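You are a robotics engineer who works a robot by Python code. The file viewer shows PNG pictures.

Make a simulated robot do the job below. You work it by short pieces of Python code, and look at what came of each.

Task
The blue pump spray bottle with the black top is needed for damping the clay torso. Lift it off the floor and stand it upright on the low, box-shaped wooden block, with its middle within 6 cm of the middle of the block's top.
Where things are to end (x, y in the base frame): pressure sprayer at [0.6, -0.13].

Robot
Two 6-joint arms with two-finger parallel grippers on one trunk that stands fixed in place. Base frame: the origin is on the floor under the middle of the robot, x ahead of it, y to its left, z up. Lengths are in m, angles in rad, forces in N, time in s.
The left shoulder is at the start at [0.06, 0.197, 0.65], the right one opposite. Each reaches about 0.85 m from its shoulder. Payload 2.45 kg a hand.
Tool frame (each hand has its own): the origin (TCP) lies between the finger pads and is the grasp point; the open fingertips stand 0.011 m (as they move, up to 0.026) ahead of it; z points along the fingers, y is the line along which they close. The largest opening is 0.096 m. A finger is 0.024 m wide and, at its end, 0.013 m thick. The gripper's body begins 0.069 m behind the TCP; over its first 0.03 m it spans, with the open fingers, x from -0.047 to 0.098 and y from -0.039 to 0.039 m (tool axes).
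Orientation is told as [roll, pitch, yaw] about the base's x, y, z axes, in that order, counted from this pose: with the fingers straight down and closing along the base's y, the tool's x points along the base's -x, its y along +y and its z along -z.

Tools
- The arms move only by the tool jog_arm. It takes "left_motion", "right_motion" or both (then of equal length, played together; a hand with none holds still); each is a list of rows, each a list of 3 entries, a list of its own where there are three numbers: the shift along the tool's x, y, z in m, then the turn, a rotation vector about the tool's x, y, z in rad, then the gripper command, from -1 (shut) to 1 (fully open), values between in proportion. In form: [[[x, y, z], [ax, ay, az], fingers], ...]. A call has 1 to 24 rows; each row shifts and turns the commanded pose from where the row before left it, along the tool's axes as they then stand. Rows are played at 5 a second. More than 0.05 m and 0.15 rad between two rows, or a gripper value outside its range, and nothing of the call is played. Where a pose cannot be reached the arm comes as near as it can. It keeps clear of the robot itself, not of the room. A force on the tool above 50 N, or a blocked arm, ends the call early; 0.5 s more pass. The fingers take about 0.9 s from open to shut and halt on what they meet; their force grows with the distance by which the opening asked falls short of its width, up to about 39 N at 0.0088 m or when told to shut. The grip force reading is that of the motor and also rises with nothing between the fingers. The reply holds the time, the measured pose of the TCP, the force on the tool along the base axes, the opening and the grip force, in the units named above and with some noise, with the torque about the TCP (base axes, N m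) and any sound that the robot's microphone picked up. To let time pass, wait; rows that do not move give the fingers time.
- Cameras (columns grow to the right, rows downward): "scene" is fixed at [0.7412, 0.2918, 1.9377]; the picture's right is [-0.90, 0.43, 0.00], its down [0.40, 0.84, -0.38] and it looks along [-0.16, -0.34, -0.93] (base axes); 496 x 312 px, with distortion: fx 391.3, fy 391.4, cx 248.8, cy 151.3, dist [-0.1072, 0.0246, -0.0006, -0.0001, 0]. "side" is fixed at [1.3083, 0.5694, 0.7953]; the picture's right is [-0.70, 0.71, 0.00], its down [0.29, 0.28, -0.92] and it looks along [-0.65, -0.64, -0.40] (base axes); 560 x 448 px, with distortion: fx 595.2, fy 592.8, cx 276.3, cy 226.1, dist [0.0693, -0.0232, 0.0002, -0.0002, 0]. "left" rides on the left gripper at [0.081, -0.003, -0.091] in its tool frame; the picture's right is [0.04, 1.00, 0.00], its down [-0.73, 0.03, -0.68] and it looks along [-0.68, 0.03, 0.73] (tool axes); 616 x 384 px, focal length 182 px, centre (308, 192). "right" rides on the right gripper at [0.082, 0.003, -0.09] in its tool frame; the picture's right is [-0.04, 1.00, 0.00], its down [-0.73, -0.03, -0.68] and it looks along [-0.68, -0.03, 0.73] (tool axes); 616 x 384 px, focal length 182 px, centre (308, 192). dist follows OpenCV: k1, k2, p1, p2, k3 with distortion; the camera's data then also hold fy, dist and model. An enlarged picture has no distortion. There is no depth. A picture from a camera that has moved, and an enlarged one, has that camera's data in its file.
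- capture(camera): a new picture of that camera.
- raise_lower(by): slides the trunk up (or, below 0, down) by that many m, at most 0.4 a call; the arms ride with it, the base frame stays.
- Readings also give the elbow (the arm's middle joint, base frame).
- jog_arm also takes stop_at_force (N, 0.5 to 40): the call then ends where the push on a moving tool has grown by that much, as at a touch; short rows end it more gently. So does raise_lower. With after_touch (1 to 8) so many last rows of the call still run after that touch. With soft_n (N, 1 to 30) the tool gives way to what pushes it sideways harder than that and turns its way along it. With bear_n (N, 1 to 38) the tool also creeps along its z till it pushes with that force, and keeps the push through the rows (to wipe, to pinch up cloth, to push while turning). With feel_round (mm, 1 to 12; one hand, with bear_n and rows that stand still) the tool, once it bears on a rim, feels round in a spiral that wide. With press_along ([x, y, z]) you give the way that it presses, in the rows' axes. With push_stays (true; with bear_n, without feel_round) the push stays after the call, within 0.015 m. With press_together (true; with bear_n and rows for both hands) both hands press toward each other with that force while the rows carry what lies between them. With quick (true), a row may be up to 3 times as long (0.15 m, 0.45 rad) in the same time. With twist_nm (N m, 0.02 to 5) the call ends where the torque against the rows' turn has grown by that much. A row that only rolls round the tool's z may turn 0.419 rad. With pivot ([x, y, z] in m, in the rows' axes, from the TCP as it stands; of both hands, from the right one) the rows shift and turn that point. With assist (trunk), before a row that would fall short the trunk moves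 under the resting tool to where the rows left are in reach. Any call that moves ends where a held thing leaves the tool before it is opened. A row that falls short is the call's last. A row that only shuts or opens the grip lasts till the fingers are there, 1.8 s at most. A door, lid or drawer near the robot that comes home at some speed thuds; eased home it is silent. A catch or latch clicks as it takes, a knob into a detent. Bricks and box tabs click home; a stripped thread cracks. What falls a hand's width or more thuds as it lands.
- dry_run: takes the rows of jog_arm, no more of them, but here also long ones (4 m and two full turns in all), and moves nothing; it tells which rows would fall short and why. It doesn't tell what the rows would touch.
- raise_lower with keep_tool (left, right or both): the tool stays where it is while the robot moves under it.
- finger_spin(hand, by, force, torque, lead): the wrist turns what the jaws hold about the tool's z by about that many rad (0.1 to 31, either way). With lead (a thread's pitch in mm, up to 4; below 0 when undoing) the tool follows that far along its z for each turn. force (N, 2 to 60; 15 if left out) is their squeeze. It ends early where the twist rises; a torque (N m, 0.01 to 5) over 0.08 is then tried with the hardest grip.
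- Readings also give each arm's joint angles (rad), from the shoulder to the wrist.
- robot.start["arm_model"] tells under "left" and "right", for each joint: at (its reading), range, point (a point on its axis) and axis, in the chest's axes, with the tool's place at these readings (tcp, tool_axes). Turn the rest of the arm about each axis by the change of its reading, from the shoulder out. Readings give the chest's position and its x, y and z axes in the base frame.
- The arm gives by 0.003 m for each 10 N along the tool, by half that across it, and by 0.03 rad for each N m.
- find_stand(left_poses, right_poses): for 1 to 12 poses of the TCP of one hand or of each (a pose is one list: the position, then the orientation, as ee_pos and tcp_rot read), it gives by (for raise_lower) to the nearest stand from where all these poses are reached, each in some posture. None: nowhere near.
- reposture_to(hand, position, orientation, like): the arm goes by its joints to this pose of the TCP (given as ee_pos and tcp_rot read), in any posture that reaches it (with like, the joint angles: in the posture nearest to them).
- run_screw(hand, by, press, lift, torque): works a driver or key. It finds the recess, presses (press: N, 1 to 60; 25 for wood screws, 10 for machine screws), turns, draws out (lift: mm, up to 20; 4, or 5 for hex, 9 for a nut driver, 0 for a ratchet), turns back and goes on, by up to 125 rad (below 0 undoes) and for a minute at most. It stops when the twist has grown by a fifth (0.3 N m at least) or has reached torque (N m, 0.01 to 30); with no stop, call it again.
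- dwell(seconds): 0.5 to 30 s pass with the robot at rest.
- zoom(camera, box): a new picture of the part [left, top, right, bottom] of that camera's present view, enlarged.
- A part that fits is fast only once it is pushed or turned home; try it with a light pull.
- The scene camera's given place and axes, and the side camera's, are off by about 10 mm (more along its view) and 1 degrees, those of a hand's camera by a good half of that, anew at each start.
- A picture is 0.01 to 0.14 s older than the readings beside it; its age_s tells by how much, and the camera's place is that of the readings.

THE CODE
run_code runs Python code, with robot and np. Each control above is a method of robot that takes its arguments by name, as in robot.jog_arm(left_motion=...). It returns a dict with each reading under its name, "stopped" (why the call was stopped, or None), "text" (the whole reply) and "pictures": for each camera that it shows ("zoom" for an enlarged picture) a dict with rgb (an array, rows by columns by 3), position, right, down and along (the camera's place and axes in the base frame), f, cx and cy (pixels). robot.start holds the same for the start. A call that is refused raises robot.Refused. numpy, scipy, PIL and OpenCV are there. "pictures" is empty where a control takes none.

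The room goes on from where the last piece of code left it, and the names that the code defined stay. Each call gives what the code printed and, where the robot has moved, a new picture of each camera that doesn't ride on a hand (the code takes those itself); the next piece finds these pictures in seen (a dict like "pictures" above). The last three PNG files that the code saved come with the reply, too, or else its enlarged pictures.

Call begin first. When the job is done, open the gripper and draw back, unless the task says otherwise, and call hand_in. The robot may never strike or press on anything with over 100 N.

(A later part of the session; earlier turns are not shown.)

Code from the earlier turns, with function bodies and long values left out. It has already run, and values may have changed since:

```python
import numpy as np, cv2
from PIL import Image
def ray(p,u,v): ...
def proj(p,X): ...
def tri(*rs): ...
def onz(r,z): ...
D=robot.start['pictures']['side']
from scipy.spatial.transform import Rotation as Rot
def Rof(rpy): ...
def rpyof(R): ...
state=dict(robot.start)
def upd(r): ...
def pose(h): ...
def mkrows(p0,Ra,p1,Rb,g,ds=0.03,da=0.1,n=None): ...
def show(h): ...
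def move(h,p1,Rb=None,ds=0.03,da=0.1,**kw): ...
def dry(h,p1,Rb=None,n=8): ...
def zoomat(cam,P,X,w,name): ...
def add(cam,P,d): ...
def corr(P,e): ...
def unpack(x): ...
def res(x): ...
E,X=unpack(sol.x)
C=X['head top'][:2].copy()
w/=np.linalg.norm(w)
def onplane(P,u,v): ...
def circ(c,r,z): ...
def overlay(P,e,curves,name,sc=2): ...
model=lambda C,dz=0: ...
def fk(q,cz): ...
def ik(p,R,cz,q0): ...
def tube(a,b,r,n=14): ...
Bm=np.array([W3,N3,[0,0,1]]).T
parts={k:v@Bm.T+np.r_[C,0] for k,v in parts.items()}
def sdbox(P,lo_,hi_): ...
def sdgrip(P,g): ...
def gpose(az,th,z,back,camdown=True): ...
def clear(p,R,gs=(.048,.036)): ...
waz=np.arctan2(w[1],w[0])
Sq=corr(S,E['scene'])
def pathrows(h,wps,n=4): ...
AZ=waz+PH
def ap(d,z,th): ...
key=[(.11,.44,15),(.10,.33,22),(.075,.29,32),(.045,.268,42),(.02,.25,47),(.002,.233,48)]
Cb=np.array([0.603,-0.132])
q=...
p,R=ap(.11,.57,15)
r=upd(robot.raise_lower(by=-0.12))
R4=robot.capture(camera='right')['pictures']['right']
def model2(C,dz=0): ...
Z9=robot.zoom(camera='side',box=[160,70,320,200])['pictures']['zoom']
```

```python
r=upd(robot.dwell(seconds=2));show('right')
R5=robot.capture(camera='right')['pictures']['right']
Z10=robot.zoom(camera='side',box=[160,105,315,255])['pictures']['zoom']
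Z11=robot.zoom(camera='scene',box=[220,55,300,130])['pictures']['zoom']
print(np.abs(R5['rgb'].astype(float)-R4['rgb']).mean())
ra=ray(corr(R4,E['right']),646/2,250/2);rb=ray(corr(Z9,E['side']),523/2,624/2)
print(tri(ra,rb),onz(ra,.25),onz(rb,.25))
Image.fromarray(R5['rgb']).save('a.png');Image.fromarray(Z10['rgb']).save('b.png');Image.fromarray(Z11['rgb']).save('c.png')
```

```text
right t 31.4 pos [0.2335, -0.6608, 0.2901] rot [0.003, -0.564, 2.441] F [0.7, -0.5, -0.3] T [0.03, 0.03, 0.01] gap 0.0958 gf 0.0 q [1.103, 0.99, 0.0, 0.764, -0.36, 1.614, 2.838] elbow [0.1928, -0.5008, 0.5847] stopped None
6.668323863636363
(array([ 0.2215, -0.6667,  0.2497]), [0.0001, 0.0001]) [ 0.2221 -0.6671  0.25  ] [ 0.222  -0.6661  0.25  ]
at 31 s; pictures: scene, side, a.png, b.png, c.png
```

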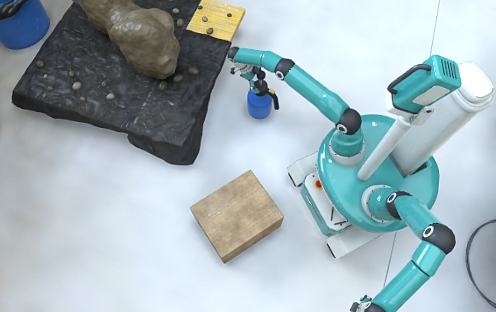

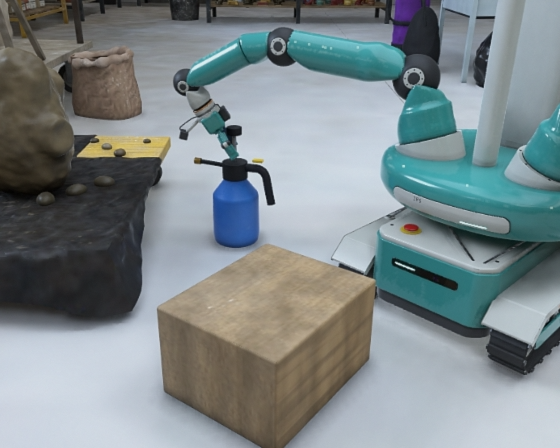

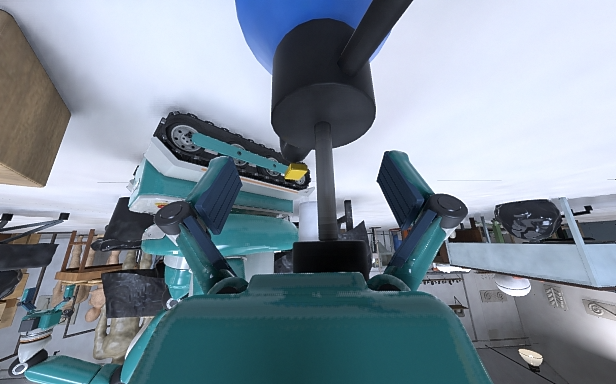

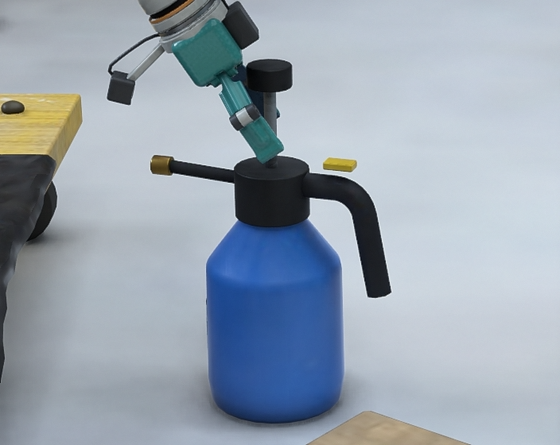

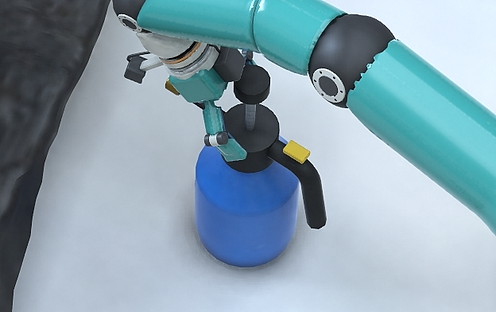

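```python
Qs=corr(Z10,E['side']);Qc=corr(Z11,E['scene']);Qr=corr(R5,E['right'])
print('trig',tri(ray(Qs,340,162),ray(Qc,296,151),ray(Qr,296,173)))
print('hend',tri(ray(Qs,379,294),ray(Qc,317,222)))
print('knob',tri(ray(Qs,269,65),ray(Qc,252,79)))
print('head',tri(ray(Qs,272,167),ray(Qc,250,124),ray(Qr,323,125)))
print('nozzle',onz(ray(Qs,161,165),.242),onz(ray(Qc,171,88),.242))
Cold=C.copy();local={k:(v-np.r_[Cold,0])@Bm for k,v in parts.items()}
def setbottle(c,az,dz=0):
    global C,w,waz,parts
    C=np.array(c,float);waz=az;w=np.array([np.cos(az),np.sin(az)])
    B=Rot.from_euler('z',az).as_matrix();parts={k:v@B.T+np.r_[C,dz] for k,v in local.items()}
local['body']=tube([0,0,0.005],[0,0,.15],.067,16)
local['knob']=np.vstack([local['knob'],tube([0,0,.351],[0,0,.352],.012,1)])
back1=ap(*key[1]);back0=ap(*key[0])
tr=tri(ray(Qs,340,162),ray(Qc,296,151),ray(Qr,296,173))[0]
c=np.array([.2218,-.6668]);d=c-tr[:2];print('az',np.degrees(np.arctan2(d[1],d[0])))
setbottle(c,np.arctan2(d[1],d[0]))
p0,Ra=pose('right')
for t in np.linspace(0,1,5):
    p=p0*(1-t)+back1[0]*t;R=Ra@Rot.from_rotvec(t*Rot.from_matrix(Ra.T@back1[1]).as_rotvec()).as_matrix();print(t,{n:float(v) for n,v in clear(p,R,(.048,)).items()})
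for t in np.linspace(0,1,5):
    p=back1[0]*(1-t)+back0[0]*t;Ra=back1[1];R=Ra@Rot.from_rotvec(t*Rot.from_matrix(Ra.T@back0[1]).as_rotvec()).as_matrix();print(t,{n:float(v) for n,v in clear(p,R,(.048,)).items()})
overlay(R5,E['right'],model2(C),'a.png')
```

```text
trig (array([ 0.1893, -0.6046,  0.2607]), [0.0009, 0.0016, 0.0011])
hend (array([ 0.1722, -0.5672,  0.1305]), [0.0004, 0.0004])
knob (array([ 0.2224, -0.6656,  0.3511]), [0.0002, 0.0002])
head (array([ 0.2212, -0.6674,  0.2495]), [0.0009, 0.0013, 0.0008])
nozzle [ 0.2805 -0.7644  0.242 ] [ 0.2844 -0.7634  0.242 ]
az -62.412570522702595
0.0 {'wand': 0.043, 'knob': 0.0062, 'handle': 0.0609, 'trig': 0.0507, 'cone': 0.0747, 'head': 0.0251, 'body': 0.1246}
0.25 {'wand': 0.0483, 'knob': 0.0093, 'handle': 0.0703, 'trig': 0.0596, 'cone': 0.0848, 'head': 0.0348, 'body': 0.1348}
0.5 {'wand': 0.0557, 'knob': 0.0159, 'handle': 0.08, 'trig': 0.0692, 'cone': 0.0954, 'head': 0.0458, 'body': 0.1447}
0.75 {'wand': 0.0641, 'knob': 0.0159, 'handle': 0.09, 'trig': 0.0793, 'cone': 0.1058, 'head': 0.0561, 'body': 0.1551}
1.0 {'wand': 0.073, 'knob': 0.0164, 'handle': 0.1002, 'trig': 0.0896, 'cone': 0.1165, 'head': 0.0669, 'body': 0.1657}
0.0 {'wand': 0.073, 'knob': 0.0164, 'handle': 0.1002, 'trig': 0.0896, 'cone': 0.1165, 'head': 0.0669, 'body': 0.1657}
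0.25 {'wand': 0.0999, 'knob': 0.0169, 'handle': 0.1236, 'trig': 0.1111, 'cone': 0.1443, 'head': 0.0945, 'body': 0.1932}
0.5 {'wand': 0.127, 'knob': 0.0321, 'handle': 0.1483, 'trig': 0.1347, 'cone': 0.1721, 'head': 0.1223, 'body': 0.2208}
0.75 {'wand': 0.1543, 'knob': 0.0565, 'handle': 0.1736, 'trig': 0.1594, 'cone': 0.1999, 'head': 0.1501, 'body': 0.2485}
1.0 {'wand': 0.1814, 'knob': 0.0825, 'handle': 0.1995, 'trig': 0.1849, 'cone': 0.2278, 'head': 0.178, 'body': 0.2763}
at 31 s; pictures: a.png
```

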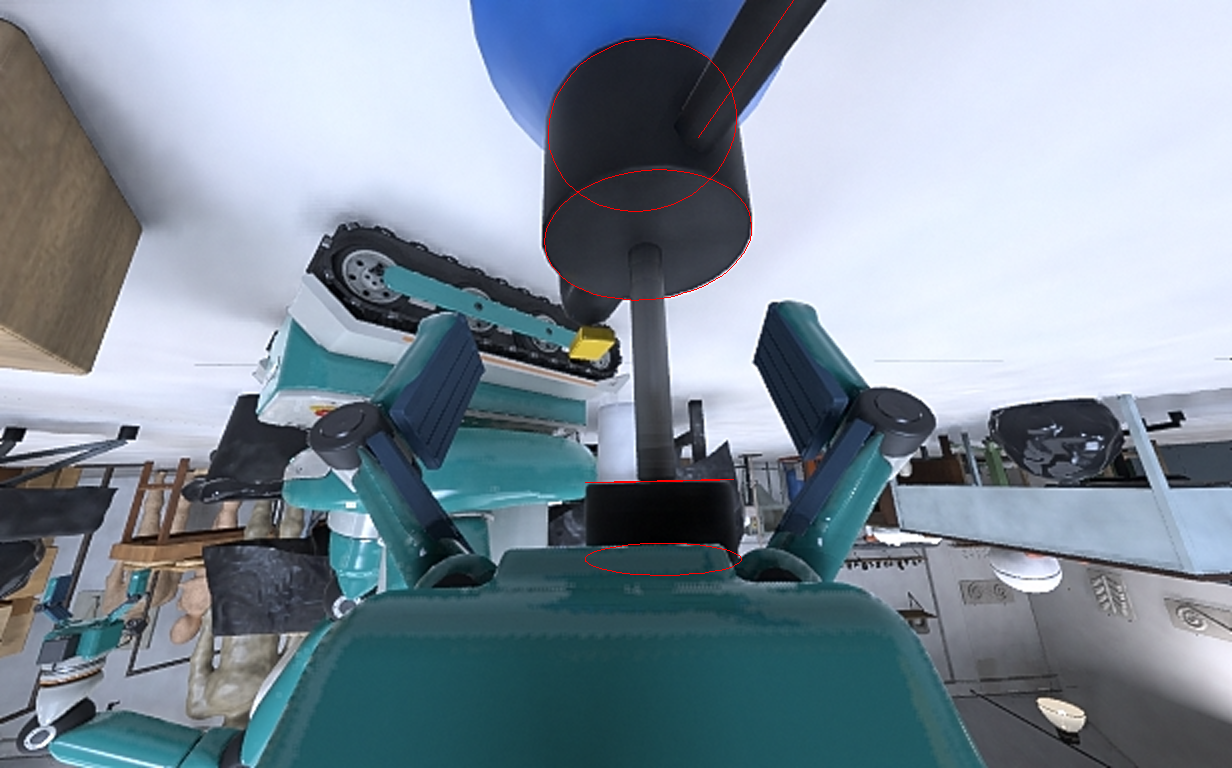

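```python
move('right',*back1,ds=0.01,da=0.04,stop_at_force=3)
move('right',*back0,ds=0.02,da=0.06,stop_at_force=3)
setbottle([.2216,-.667],np.radians(-62))
SH=np.array([0.0592,-0.1984,0.527])
out=[]
for ph in range(-180,180,5):
  for th in range(30,100,5):
    for z in(.204,.207,.21,.213,.218,.224,.23,.236,.242):
      for cd in(True,False):
        p,R=gpose(waz+np.radians(ph),np.radians(th),z,0.005,cd)
        wd=np.linalg.norm(p-0.2216*R[:,2]-SH)
        if wd>0.612: continue
        c={k:min(sdgrip((v-p)@R,g).min() for g in ((.048,) if k in('cone','head') else (.048,.036))) for k,v in parts.items()}
        cone=sdgrip((parts['cone']-p)@R,.036).min()
        out.append((round(min(c.values()),4),ph,th,z,cd,round(wd,3),round(cone,4),min(c,key=c.get)))
out.sort(key=lambda o:-o[0])
for o in [o for o in out if o[6]>-0.004][:45]: print(*o)
```

```text
right t 33.8 pos [0.2515, -0.6739, 0.3307] rot [-0.002, -0.382, 2.446] F [0.3, -0.1, 0.7] T [-0.04, -0.01, -0.04] gap 0.0958 gf 0.0 q [1.096, 0.829, 0.0, 0.904, -0.3, 1.466, 2.834] elbow [0.1836, -0.4924, 0.6374] stopped None
right t 38.6 pos [0.2619, -0.6836, 0.4385] rot [0.001, -0.26, 2.445] F [-0.6, 0.4, -0.7] T [-0.07, 0.02, 0.01] gap 0.0958 gf 0.0 q [1.07, 0.635, 0.0, 0.894, -0.262, 1.552, 2.8] elbow [0.1681, -0.4678, 0.692] stopped None
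0.0077 80 75 0.204 True 0.607 -0.0014 handle
0.0077 80 75 0.204 False 0.607 -0.0014 handle
0.0066 85 80 0.204 True 0.601 -0.0009 handle
0.0066 85 80 0.204 False 0.601 -0.0009 handle
0.0066 100 95 0.204 False 0.585 -0.0004 body
0.0064 85 75 0.204 True 0.591 -0.0009 handle
0.0064 85 75 0.204 False 0.591 -0.0009 handle
0.0063 85 85 0.204 True 0.611 -0.0009 handle
0.0063 85 85 0.204 False 0.611 -0.0009 handle
0.0062 105 95 0.204 False 0.569 -0.0007 cone
0.0059 85 70 0.204 True 0.581 -0.0009 handle
0.0059 85 70 0.204 False 0.581 -0.0009 handle
0.0059 90 85 0.204 True 0.595 -0.001 handle
0.0059 90 85 0.204 False 0.595 -0.001 handle
0.0059 90 90 0.204 True 0.606 -0.001 handle
0.0059 90 90 0.204 False 0.606 -0.001 handle
0.0059 95 90 0.204 True 0.59 -0.0009 handle
0.0059 95 90 0.204 False 0.59 -0.0009 handle
0.0059 95 95 0.204 False 0.601 -0.0009 body
0.0059 100 90 0.204 True 0.573 -0.0004 handle
0.0059 100 90 0.204 False 0.573 -0.0004 handle
0.0057 90 80 0.204 True 0.585 -0.001 handle
0.0057 90 80 0.204 False 0.585 -0.001 handle
0.0054 85 65 0.204 True 0.571 -0.0016 handle
0.0054 85 65 0.204 False 0.571 -0.0016 handle
0.0054 95 85 0.204 True 0.579 -0.0009 handle
0.0054 95 85 0.204 False 0.579 -0.0009 handle
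0.0054 100 95 0.204 True 0.585 -0.0004 body
0.0053 80 70 0.204 True 0.596 -0.0021 wand
0.0053 80 70 0.204 False 0.596 -0.0021 wand
0.005 90 75 0.204 True 0.575 -0.001 handle
0.005 90 75 0.204 False 0.575 -0.001 handle
0.005 100 85 0.204 True 0.562 -0.0004 handle
0.005 100 85 0.204 False 0.562 -0.0004 handle
0.0049 105 95 0.204 True 0.569 -0.0007 body
0.0048 80 75 0.207 True 0.605 -0.0004 handle
0.0048 80 75 0.207 False 0.605 -0.0004 handle
0.0048 95 80 0.204 True 0.568 -0.0009 handle
0.0048 95 80 0.204 False 0.568 -0.0009 handle
0.0047 105 90 0.204 True 0.557 -0.0007 handle
0.0047 105 90 0.204 False 0.557 -0.0007 handle
0.0046 95 95 0.204 True 0.601 -0.0009 body
0.0042 -180 50 0.242 True 0.354 0.0245 trig
0.0042 -110 95 0.204 True 0.609 -0.001 handle
0.0042 -110 95 0.204 False 0.609 -0.001 handle
at 39 s; pictures: scene, side
```

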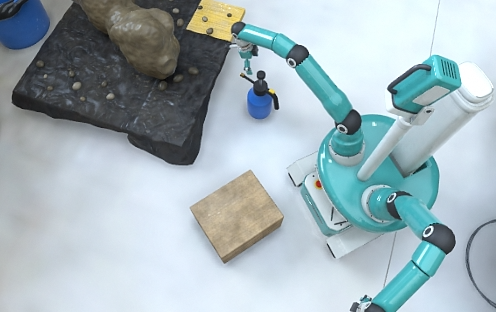

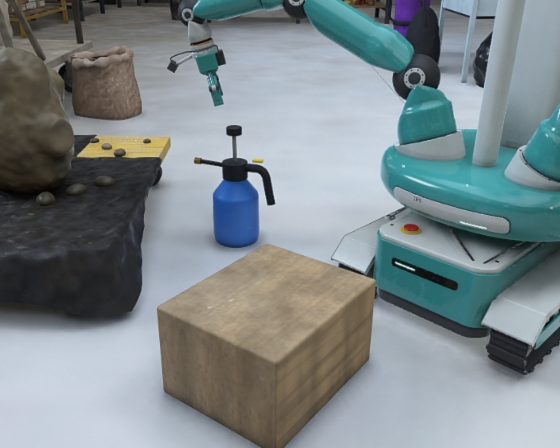

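```python
for ph,th in((90,80),(95,85),(100,88)):
  for cd in(False,True):
    for back in(.004,.07,.10):
        p,R=gpose(waz+np.radians(ph),np.radians(th),.205,back,cd)
        q,e=min([ik(p,R,.529,[.8,1.2,0,.9,-1.3,1.5,s]) for s in(-2.5,-.5,1,2.5)],key=lambda b:b[1])
        print(ph,th,cd,back,q.round(2),round(e,4),fk(q,.529)[2][[3,5]].round(2).tolist())
print('place')
for az in(120,135,150,165):
  for cz in(.65,.75):
    p,R=gpose(np.radians(az),np.radians(83),0,0,False);p=np.r_[Cb,.198+.207]
    q1,e=ik(p,R,cz,[0,1,0,1.3,-1.5,1,-.5]);q2,e2=ik(p-.1*R[:,2],R,cz,q1);print(az,cz,q1.round(2),round(e,4),q2.round(2),round(e2,4))
```

```text
90 80 False 0.004 [ 0.89  1.39  0.    0.94 -1.45  1.69 -0.5 ] 0.0 [[0.27, -0.45, 0.47], [0.42, -0.56, 0.24]]
90 80 False 0.07 [ 0.78  1.45  0.    0.79 -1.39  1.79 -0.57] 0.0 [[0.3, -0.42, 0.45], [0.48, -0.53, 0.26]]
90 80 False 0.1 [ 0.73  1.5   0.    0.68 -1.38  1.84 -0.63] 0.0 [[0.31, -0.4, 0.44], [0.5, -0.52, 0.26]]
90 80 True 0.004 [ 0.89  1.39  0.    0.94 -1.45  1.69  2.64] 0.0 [[0.27, -0.45, 0.47], [0.42, -0.56, 0.24]]
90 80 True 0.07 [ 0.78  1.45  0.    0.79 -1.39  1.79  2.57] 0.0 [[0.3, -0.42, 0.45], [0.48, -0.53, 0.26]]
90 80 True 0.1 [ 0.73  1.5   0.    0.68 -1.38  1.84  2.51] 0.0 [[0.31, -0.4, 0.44], [0.5, -0.52, 0.26]]
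95 85 False 0.004 [ 0.89  1.41  0.    0.99 -1.56  1.72 -0.45] 0.0 [[0.27, -0.45, 0.46], [0.41, -0.54, 0.22]]
95 85 False 0.07 [ 0.77  1.47  0.    0.87 -1.49  1.81 -0.51] 0.0 [[0.3, -0.42, 0.45], [0.47, -0.51, 0.23]]
95 85 False 0.1 [ 0.72  1.51  0.    0.78 -1.46  1.85 -0.55] 0.0 [[0.31, -0.4, 0.44], [0.49, -0.49, 0.23]]
95 85 True 0.004 [ 0.89  1.41  0.    0.99 -1.56  1.72  2.69] 0.0 [[0.27, -0.45, 0.46], [0.41, -0.54, 0.22]]
95 85 True 0.07 [ 0.77  1.47  0.    0.87 -1.49  1.81  2.63] 0.0 [[0.3, -0.42, 0.45], [0.47, -0.51, 0.23]]
95 85 True 0.1 [ 0.72  1.51  0.    0.78 -1.46  1.85  2.59] 0.0 [[0.31, -0.4, 0.44], [0.49, -0.49, 0.23]]
100 88 False 0.004 [ 0.89  1.41  0.    1.07 -1.65  1.74 -0.39] 0.0 [[0.27, -0.45, 0.46], [0.4, -0.53, 0.21]]
100 88 False 0.07 [ 0.77  1.47  0.    0.99 -1.57  1.81 -0.43] 0.0 [[0.3, -0.42, 0.45], [0.45, -0.49, 0.22]]
100 88 False 0.1 [ 0.72  1.5   0.    0.92 -1.53  1.84 -0.46] 0.0 [[0.31, -0.4, 0.44], [0.47, -0.47, 0.22]]
100 88 True 0.004 [ 0.89  1.41  0.    1.07 -1.65  1.74  2.75] 0.0 [[0.27, -0.45, 0.46], [0.4, -0.53, 0.21]]
100 88 True 0.07 [ 0.77  1.47  0.    0.99 -1.57  1.81  2.72] 0.0 [[0.3, -0.42, 0.45], [0.45, -0.49, 0.22]]
100 88 True 0.1 [ 0.72  1.5   0.    0.92 -1.53  1.84  2.69] 0.0 [[0.31, -0.4, 0.44], [0.47, -0.47, 0.22]]
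place
120 0.65 [-0.37  1.58  0.    1.22 -1.79  1.69 -0.52] 0.0 [-0.58  1.63  0.    1.18 -1.58  1.76 -0.51] 0.0
120 0.75 [-0.29  1.9   0.    0.83 -1.86  1.64 -0.58] 0.0 [-0.51  1.95  0.    0.79 -1.66  1.73 -0.58] 0.0
135 0.65 [-0.33  1.48  0.    1.53 -2.04  1.64 -0.37] 0.0 [-0.57  1.5   0.    1.63 -1.79  1.69 -0.27] 0.0
135 0.75 [-0.25  1.77  0.    1.22 -2.12  1.62 -0.38] 0.0 [-0.49  1.78  0.    1.35 -1.87  1.69 -0.26] 0.0
150 0.65 [-0.25  1.41  0.    1.76 -2.36  1.64 -0.28] 0.0 [-0.49  1.43  0.    1.96 -2.1   1.75 -0.09] 0.0
150 0.75 [-0.16  1.69  0.    1.47 -2.45  1.64 -0.29] 0.0 [-0.38  1.71  0.    1.69 -2.2   1.78 -0.09] 0.0
165 0.65 [-0.12  1.35  0.    1.92 -2.73  1.66 -0.29] 0.0 [-0.28  1.39  0.    2.2  -2.53  1.91 -0.09] 0.0
165 0.75 [-0.02  1.63  0.    1.64 -2.83  1.67 -0.3 ] 0.0 [-0.15  1.67  0.    1.92 -2.67  1.95 -0.14] 0.0
at 39 s; pictures: none, as the robot has not moved
```

```python
Dq=corr(D,E['side'])
print('clay',tri(ray(Sq,178,58),ray(Dq,72,150)),tri(ray(Sq,150,25),ray(Dq,15,50)))
print('platform',tri(ray(Sq,245,8),ray(Dq,171,138)),tri(ray(Sq,231,41),ray(Dq,163,158)),tri(ray(Sq,193,163),ray(Dq,133,312)))
GA=waz+np.radians(90);og=np.array([np.cos(GA),np.sin(GA),0])
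def sp(d,z,th=80,az=None):
    az=GA if az is None else az
    _,R=gpose(az,np.radians(th),z,0,False);return np.r_[C,z]+d*np.array([np.cos(az),np.sin(az),0]),R
wps=[([.29,-.65,.48],Rof([0,0,-3.0])),([.33,-.6,.48],Rof([0,0,-1.3])),sp(.15,.46,0),sp(.13,.38,45),sp(.11,.30,75),sp(.09,.22,80)]
print(robot.dry_run(right_motion=pathrows('right',wps,n=4))['text'])
p0,Ra=pose('right');q=state['right_joint angles']
for p1,Rb in wps:
    p1=np.array(p1)
    for t in(.25,.5,.75,1):
        p=p0*(1-t)+p1*t;R=Ra@Rot.from_rotvec(t*Rot.from_matrix(Ra.T@Rb).as_rotvec()).as_matrix();q,e=ik(p,R,.529,q)
        print(p.round(3),q.round(2),round(e,4),min(clear(p,R,(.048,)).values()),fk(q,.529)[2][5].round(2))
    p0,Ra=p1,Rb
```

```text
clay (array([ 0.5463, -0.9853,  0.2815]), [0.0025, 0.0025]) (array([ 0.635 , -1.0099,  0.5567]), [0.0107, 0.0107])
platform (array([ 0.0368, -1.2393,  0.1634]), [0.0032, 0.0032]) (array([ 0.2153, -1.0424,  0.1716]), [0.0049, 0.0049]) (array([ 0.6859, -0.5176,  0.017 ]), [0.0016, 0.0016])
every row is in reach
[ 0.269 -0.675  0.449] [ 1.05  0.55  0.    1.04 -0.26  1.44  2.63] 0.0 0.0908 [ 0.31 -0.7   0.67]
[ 0.276 -0.667  0.459] [ 1.03  0.47  0.    1.15 -0.26  1.34  2.45] 0.0 0.1009 [ 0.3  -0.68  0.68]
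[ 0.283 -0.658  0.47 ] [ 1.01  0.4   0.    1.24 -0.23  1.26  2.25] 0.0 0.1128 [ 0.3  -0.66  0.69]
[ 0.29 -0.65  0.48] [ 1.01  0.34  0.    1.31 -0.2   1.2   2.04] 0.0 0.127 [ 0.29 -0.65  0.7 ]
[ 0.3   -0.638  0.48 ] [ 0.97  0.33  0.    1.35 -0.21  1.18  1.65] 0.0 0.1291 [ 0.3  -0.64  0.7 ]
[ 0.31  -0.625  0.48 ] [ 0.94  0.31  0.    1.38 -0.22  1.17  1.27] 0.0 0.1271 [ 0.31 -0.63  0.7 ]
[ 0.32  -0.612  0.48 ] [ 0.9   0.3   0.    1.41 -0.23  1.16  0.89] 0.0 0.1241 [ 0.32 -0.61  0.7 ]
[ 0.33 -0.6   0.48] [ 0.87  0.29  0.    1.44 -0.25  1.15  0.51] 0.0 0.125 [ 0.33 -0.6   0.7 ]
[ 0.336 -0.599  0.475] [ 0.86  0.31  0.    1.44 -0.25  1.14  0.07] 0.0 0.1222 [ 0.34 -0.6   0.7 ]
[ 0.342 -0.598  0.47 ] [ 0.85  0.33  0.    1.43 -0.25  1.13 -0.36] 0.0 0.1253 [ 0.34 -0.6   0.69]
[ 0.348 -0.597  0.465] [ 0.84  0.34  0.    1.42 -0.26  1.12 -0.8 ] 0.0 0.1396 [ 0.35 -0.6   0.69]
[ 0.354 -0.597  0.46 ] [ 0.83  0.36  0.    1.42 -0.26  1.12 -1.23] 0.0 0.1576 [ 0.35 -0.6   0.68]
[ 0.35  -0.599  0.44 ] [ 0.76  0.42  0.    1.42 -0.48  1.16 -1.06] 0.0 0.142 [ 0.39 -0.58  0.66]
[ 0.345 -0.601  0.42 ] [ 0.71  0.51  0.    1.4  -0.67  1.24 -0.9 ] 0.0 0.1279 [ 0.42 -0.56  0.62]
[ 0.341 -0.604  0.4  ] [ 0.67  0.62  0.    1.37 -0.83  1.34 -0.78] 0.0 0.1156 [ 0.45 -0.55  0.58]
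[ 0.336 -0.606  0.38 ] [ 0.64  0.74  0.    1.33 -0.97  1.46 -0.68] 0.0 0.1054 [ 0.47 -0.53  0.54]
[ 0.332 -0.608  0.36 ] [ 0.64  0.84  0.    1.28 -1.05  1.53 -0.63] 0.0 0.0977 [ 0.49 -0.53  0.49]
[ 0.328 -0.611  0.34 ] [ 0.65  0.95  0.    1.22 -1.13  1.61 -0.59] 0.0 0.093 [ 0.5  -0.52  0.45]
[ 0.323 -0.613  0.32 ] [ 0.66  1.07  0.    1.14 -1.2   1.7  -0.56] 0.0 0.0892 [ 0.5  -0.52  0.4 ]
[ 0.319 -0.615  0.3  ] [ 0.67  1.19  0.    1.03 -1.28  1.8  -0.56] 0.0 0.085 [ 0.51 -0.51  0.36]
[ 0.314 -0.618  0.28 ] [ 0.69  1.26  0.    0.97 -1.3   1.8  -0.56] 0.0 0.0742 [ 0.5  -0.52  0.33]
[ 0.31 -0.62  0.26] [ 0.71  1.33  0.    0.9  -1.32  1.8  -0.57] 0.0 0.0659 [ 0.5  -0.52  0.31]
[ 0.305 -0.622  0.24 ] [ 0.72  1.4   0.    0.82 -1.35  1.81 -0.58] 0.0 0.0595 [ 0.5  -0.52  0.28]
[ 0.301 -0.625  0.22 ] [ 0.74  1.49  0.    0.71 -1.38  1.82 -0.62] 0.0 0.0547 [ 0.49 -0.52  0.26]
at 39 s; pictures: scene, side
```

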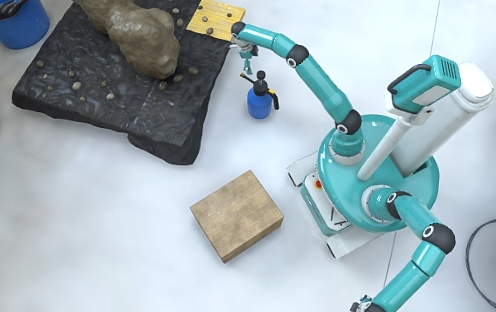

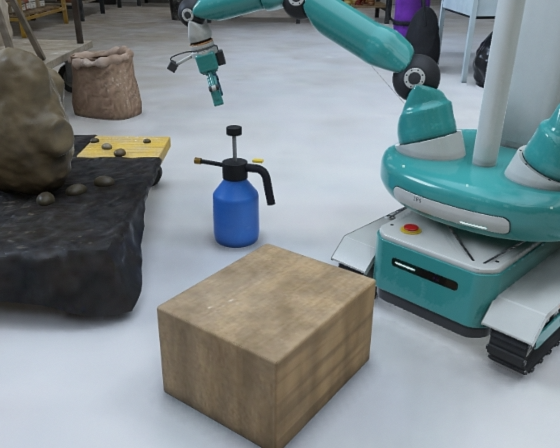

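```python
for p,R in wps[:4]:
    r=move('right',p,R,ds=0.03,da=0.12)
    if r['stopped']: break
R6=robot.capture(camera='right')['pictures']['right']
overlay(R6,E['right'],model2(C),'a.png')
```

```text
right t 40.7 pos [0.2883, -0.6491, 0.4809] rot [0.001, 0.0, -2.994] F [0.1, -0.2, 0.0] T [0.0, 0.01, 0.02] gap 0.0958 gf 0.1 q [1.011, 0.333, 0.0, 1.312, -0.197, 1.201, 2.028] elbow [0.1378, -0.4144, 0.776] stopped None
right t 44.2 pos [0.3308, -0.6003, 0.4803] rot [-0.004, 0.001, -1.3] F [0.0, 0.3, -0.3] T [-0.02, -0.05, 0.0] gap 0.0958 gf 0.1 q [0.867, 0.295, 0.0, 1.433, -0.248, 1.155, 0.504] elbow [0.146, -0.3983, 0.7834] stopped None
right t 47.6 pos [0.3544, -0.5974, 0.4601] rot [0.0, -0.001, 0.488] F [-0.7, 0.0, 0.1] T [-0.02, 0.04, -0.02] gap 0.0958 gf 0.0 q [0.833, 0.356, 0.0, 1.408, -0.257, 1.124, -1.241] elbow [0.1642, -0.4029, 0.7759] stopped None
right t 49.5 pos [0.3367, -0.606, 0.3817] rot [-0.002, 0.782, 0.488] F [0.0, -0.1, -0.1] T [-0.01, 0.04, 0.02] gap 0.0958 gf 0.0 q [0.644, 0.73, 0.0, 1.328, -0.965, 1.456, -0.686] elbow [0.2602, -0.417, 0.6909] stopped None
at 49 s; pictures: scene, side, a.png
```

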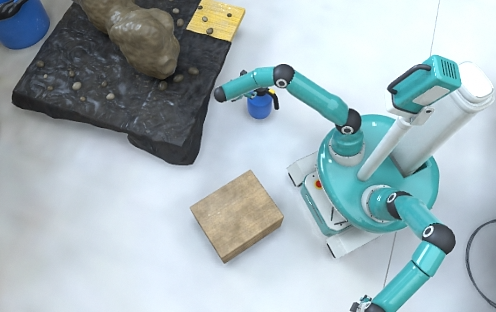

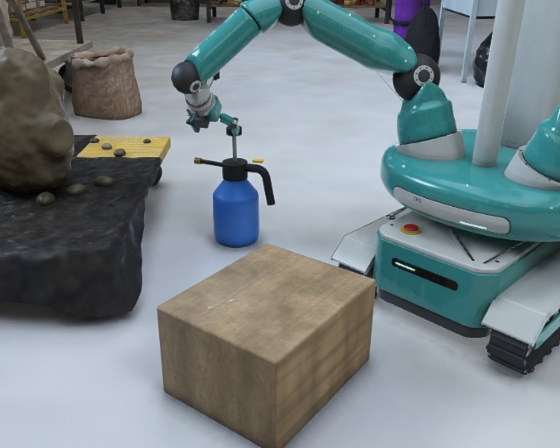

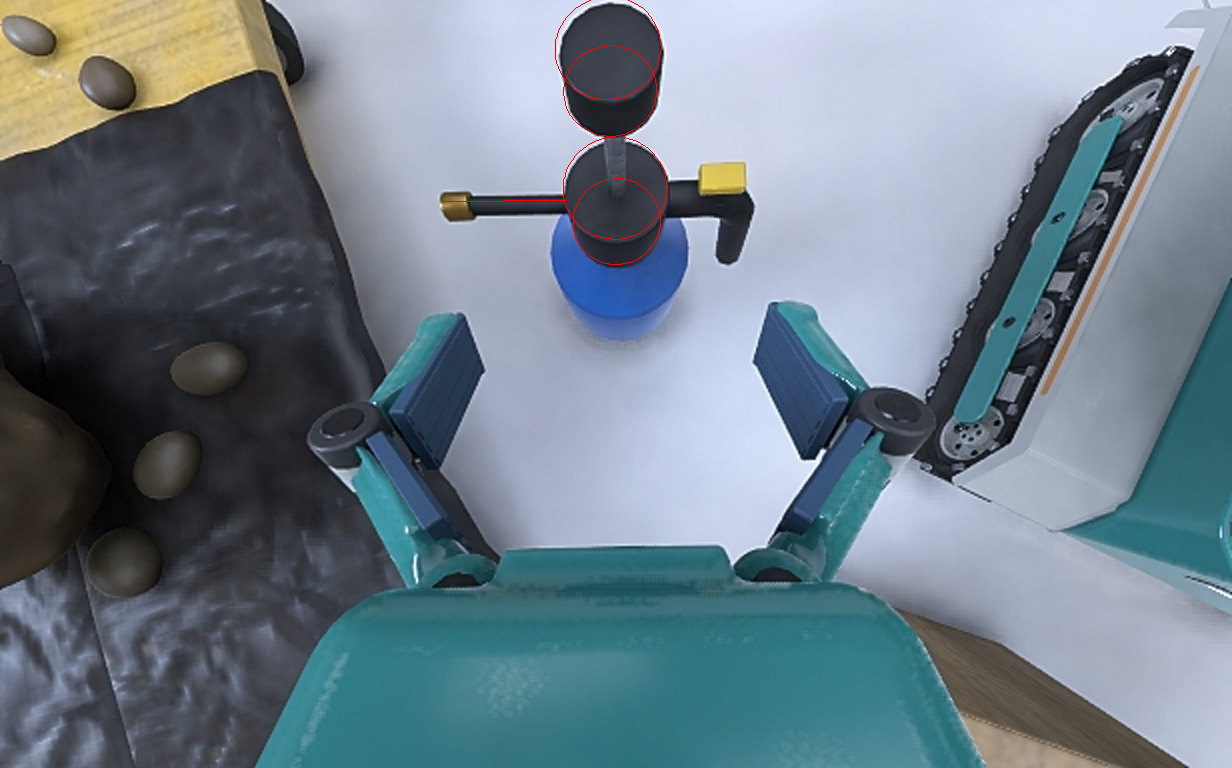

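```python
move('right',*wps[4],ds=0.02,da=0.08,stop_at_force=5)
R7=robot.capture(camera='right')['pictures']['right']
move('right',*sp(.07,.216,80),ds=0.02,da=0.08,stop_at_force=4)
r=upd(robot.dwell(seconds=.6));show('right')
R8=robot.capture(camera='right')['pictures']['right']
overlay(R7,E['right'],model2(C),'a.png');overlay(R8,E['right'],model2(C),'b.png')
Z12=robot.zoom(camera='side',box=[165,110,295,230])['pictures']['zoom']
overlay(Z12,E['side'],model2(C),'c.png')
```

```text
right t 53.2 pos [0.3204, -0.6148, 0.298] rot [0.002, 1.307, 0.486] F [0.2, 0.8, -0.6] T [0.02, 0.0, 0.0] gap 0.0958 gf 0.0 q [0.674, 1.196, 0.0, 1.019, -1.274, 1.799, -0.565] elbow [0.3162, -0.4178, 0.5413] stopped None
right t 57.3 pos [0.2806, -0.6348, 0.2162] rot [0.014, 1.402, 0.497] F [-0.6, -0.1, -0.1] T [0.0, -0.02, -0.03] gap 0.0958 gf 0.0 q [0.778, 1.45, 0.0, 0.785, -1.391, 1.791, -0.579] elbow [0.2975, -0.4218, 0.4571] stopped None
right t 57.9 pos [0.2809, -0.6348, 0.2162] rot [0.012, 1.4, 0.496] F [1.1, -0.2, -0.5] T [-0.01, 0.0, 0.01] gap 0.0958 gf 0.1 q [0.777, 1.449, 0.0, 0.787, -1.391, 1.791, -0.578] elbow [0.2975, -0.4218, 0.4571] stopped None
at 58 s; pictures: scene, side, a.png, b.png, c.png
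```

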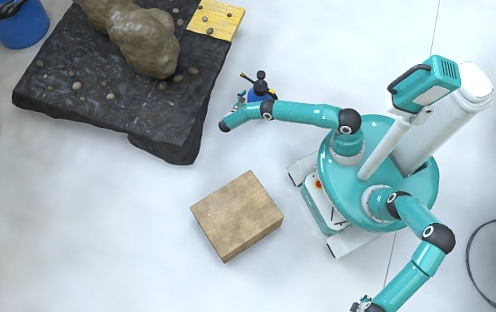

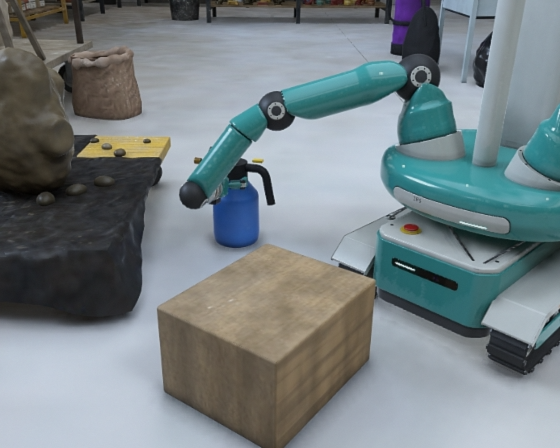

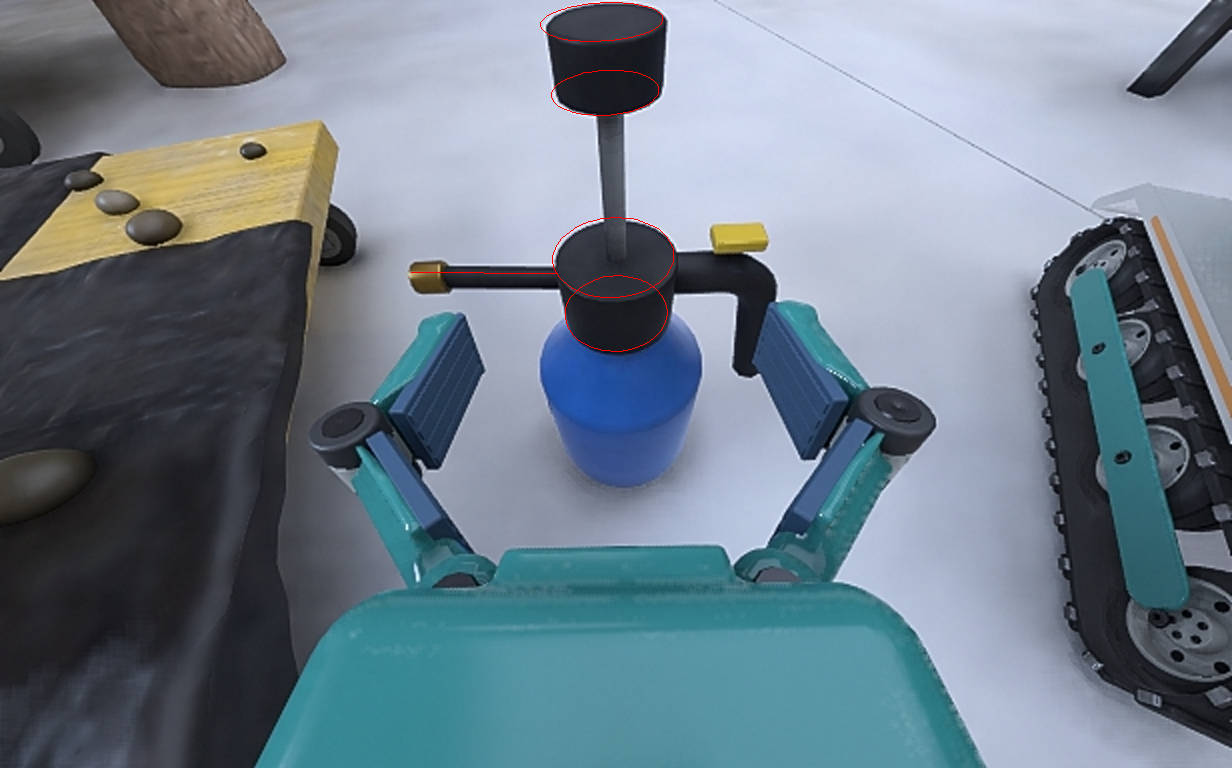

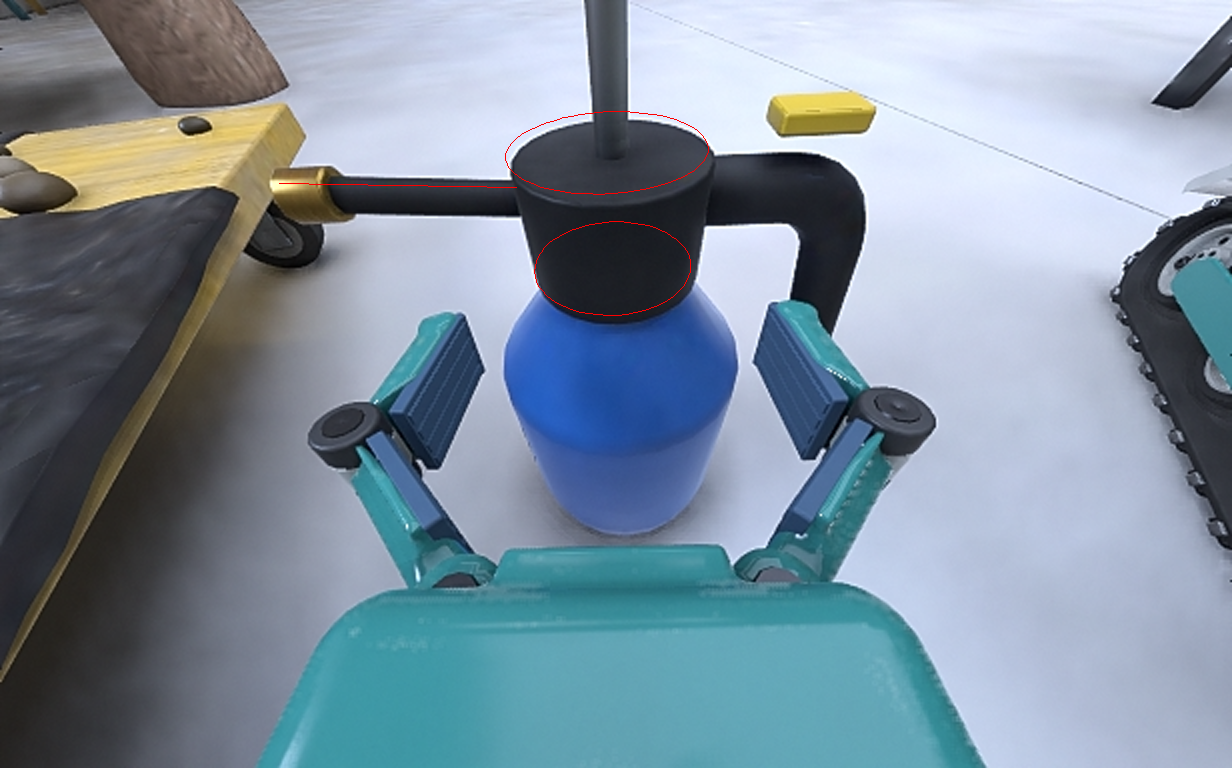

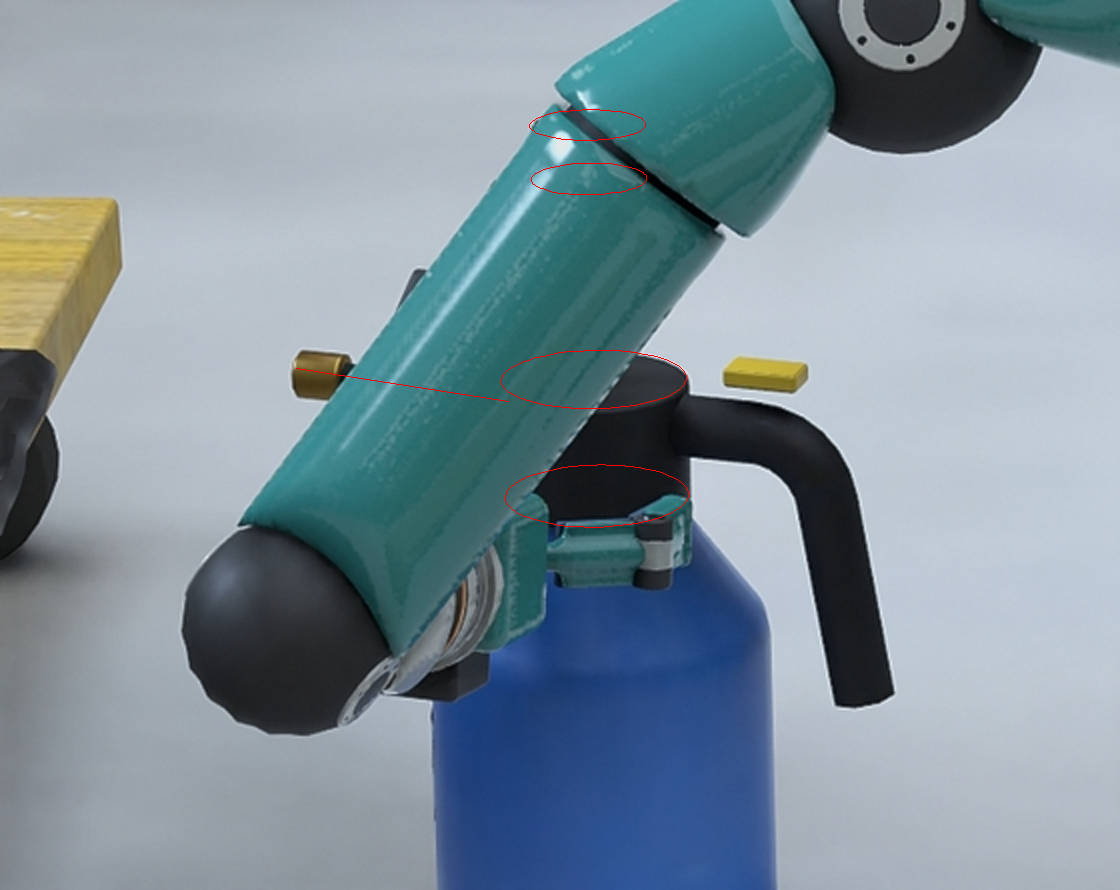

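```python
move('right',*sp(.033,.207,80),ds=0.008,da=0.05,stop_at_force=2.5)
r=upd(robot.dwell(seconds=.6));show('right')
R9=robot.capture(camera='right')['pictures']['right']
overlay(R9,E['right'],model2(C),'b.png')
Z13=robot.zoom(camera='side',box=[215,145,295,209])['pictures']['zoom']
def fingers(h='right',g=.048):
    p,R=pose(h);f=(0.048-g)*.6
    return [np.array([p+R@np.array(v) for v in [(.012,s*g,-.03+f),(.012,s*g,.011+f),(-.012,s*g,.011+f),(-.012,s*g,-.03+f)]]) for s in(-1,1)]
hl=lambda:[np.array([np.r_[C-w*.036,z],np.r_[C-w*.075,z]]) for z in(.223,.247)]
overlay(Z13,E['side'],model2(C)+fingers()+hl(),'c.png')
overlay(R9,E['right'],model2(C)+fingers()+hl(),'b.png')
```

```text
right t 59.8 pos [0.2526, -0.6504, 0.2067] rot [0.039, 1.392, 0.531] F [0.0, 0.1, -0.2] T [-0.01, -0.02, -0.04] gap 0.0958 gf 0.0 q [0.836, 1.417, 0.0, 0.874, -1.424, 1.726, -0.536] elbow [0.2831, -0.437, 0.4604] stopped None
right t 60.4 pos [0.2526, -0.6504, 0.2068] rot [0.038, 1.396, 0.529] F [-0.1, -0.3, 0.0] T [0.02, 0.03, -0.02] gap 0.0958 gf 0.0 q [0.836, 1.417, 0.0, 0.874, -1.424, 1.726, -0.536] elbow [0.2831, -0.437, 0.4604] stopped None
at 60 s; pictures: scene, side, c.png, b.png
```

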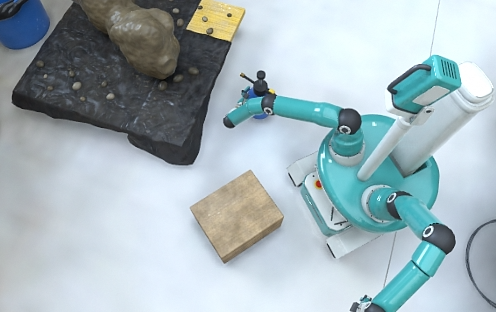

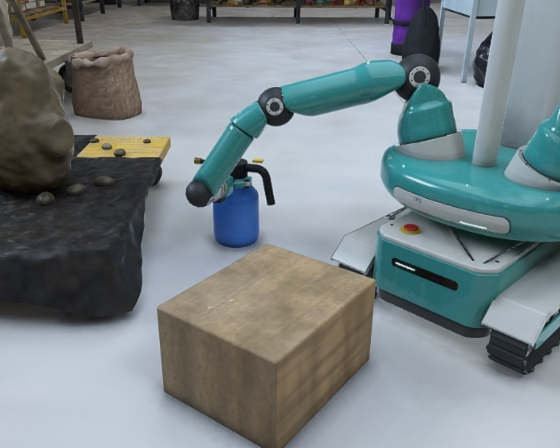

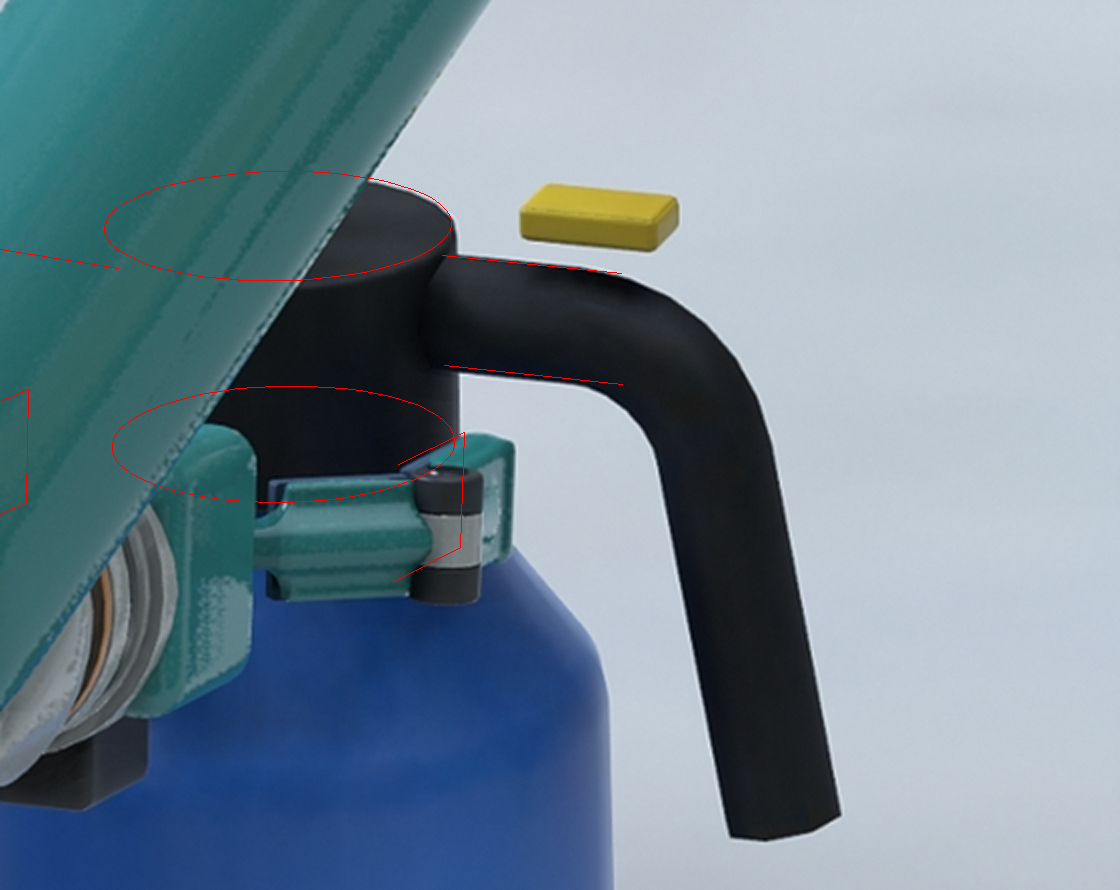

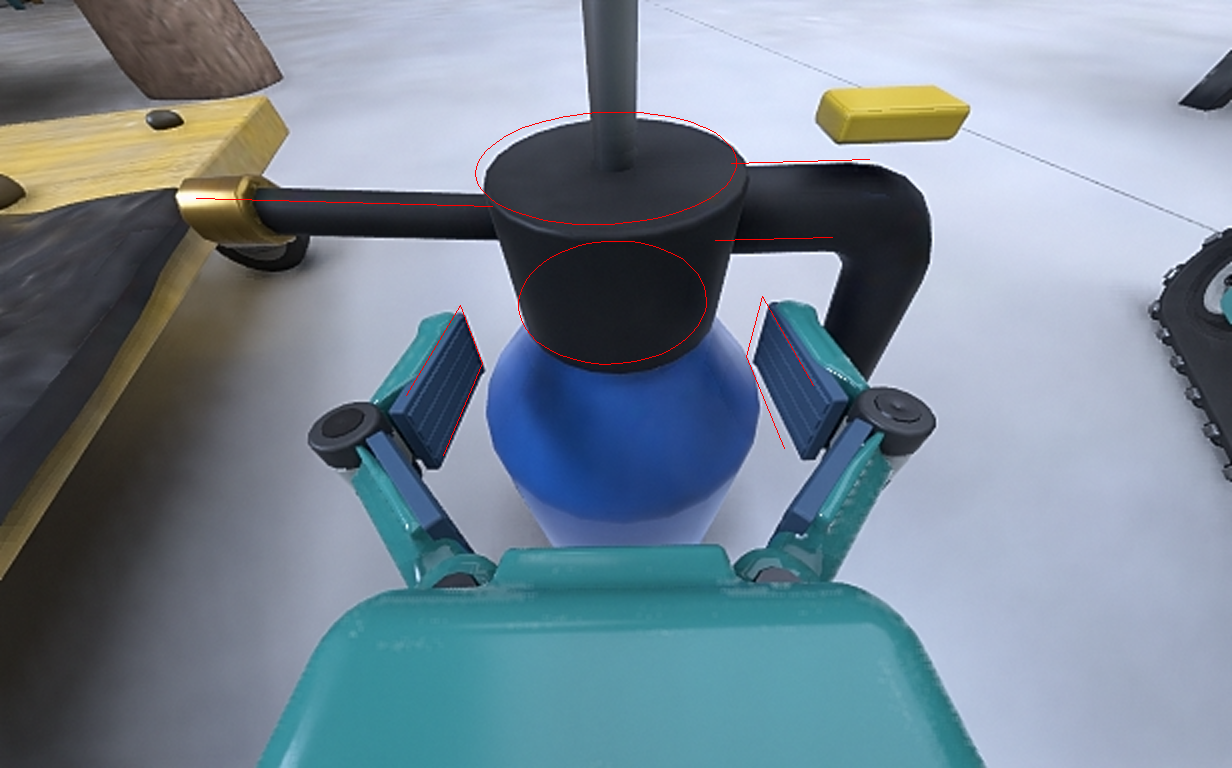

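```python
move('right',*sp(.003,.204,80),ds=0.006,da=0.05,stop_at_force=2.5)
r=upd(robot.dwell(seconds=.6));show('right')
R10=robot.capture(camera='right')['pictures']['right']
Z14=robot.zoom(camera='side',box=[215,145,295,209])['pictures']['zoom']
overlay(Z14,E['side'],model2(C)+fingers()+hl(),'c.png')
overlay(R10,E['right'],model2(C)+fingers()+hl(),'b.png')
```

```text
right t 62.2 pos [0.224, -0.667, 0.2033] rot [-0.033, 1.396, 0.461] F [0.0, -0.6, -1.0] T [-0.01, 0.01, -0.01] gap 0.0958 gf 0.0 q [0.894, 1.384, 0.0, 0.949, -1.461, 1.681, -0.49] elbow [0.2689, -0.4524, 0.4684] stopped None
right t 62.8 pos [0.2239, -0.667, 0.203] rot [-0.028, 1.396, 0.465] F [-0.2, -0.1, 0.0] T [-0.01, 0.01, -0.01] gap 0.0958 gf 0.1 q [0.894, 1.386, 0.0, 0.948, -1.461, 1.681, -0.49] elbow [0.2689, -0.4524, 0.4684] stopped None
at 63 s; pictures: scene, side, c.png, b.png
```

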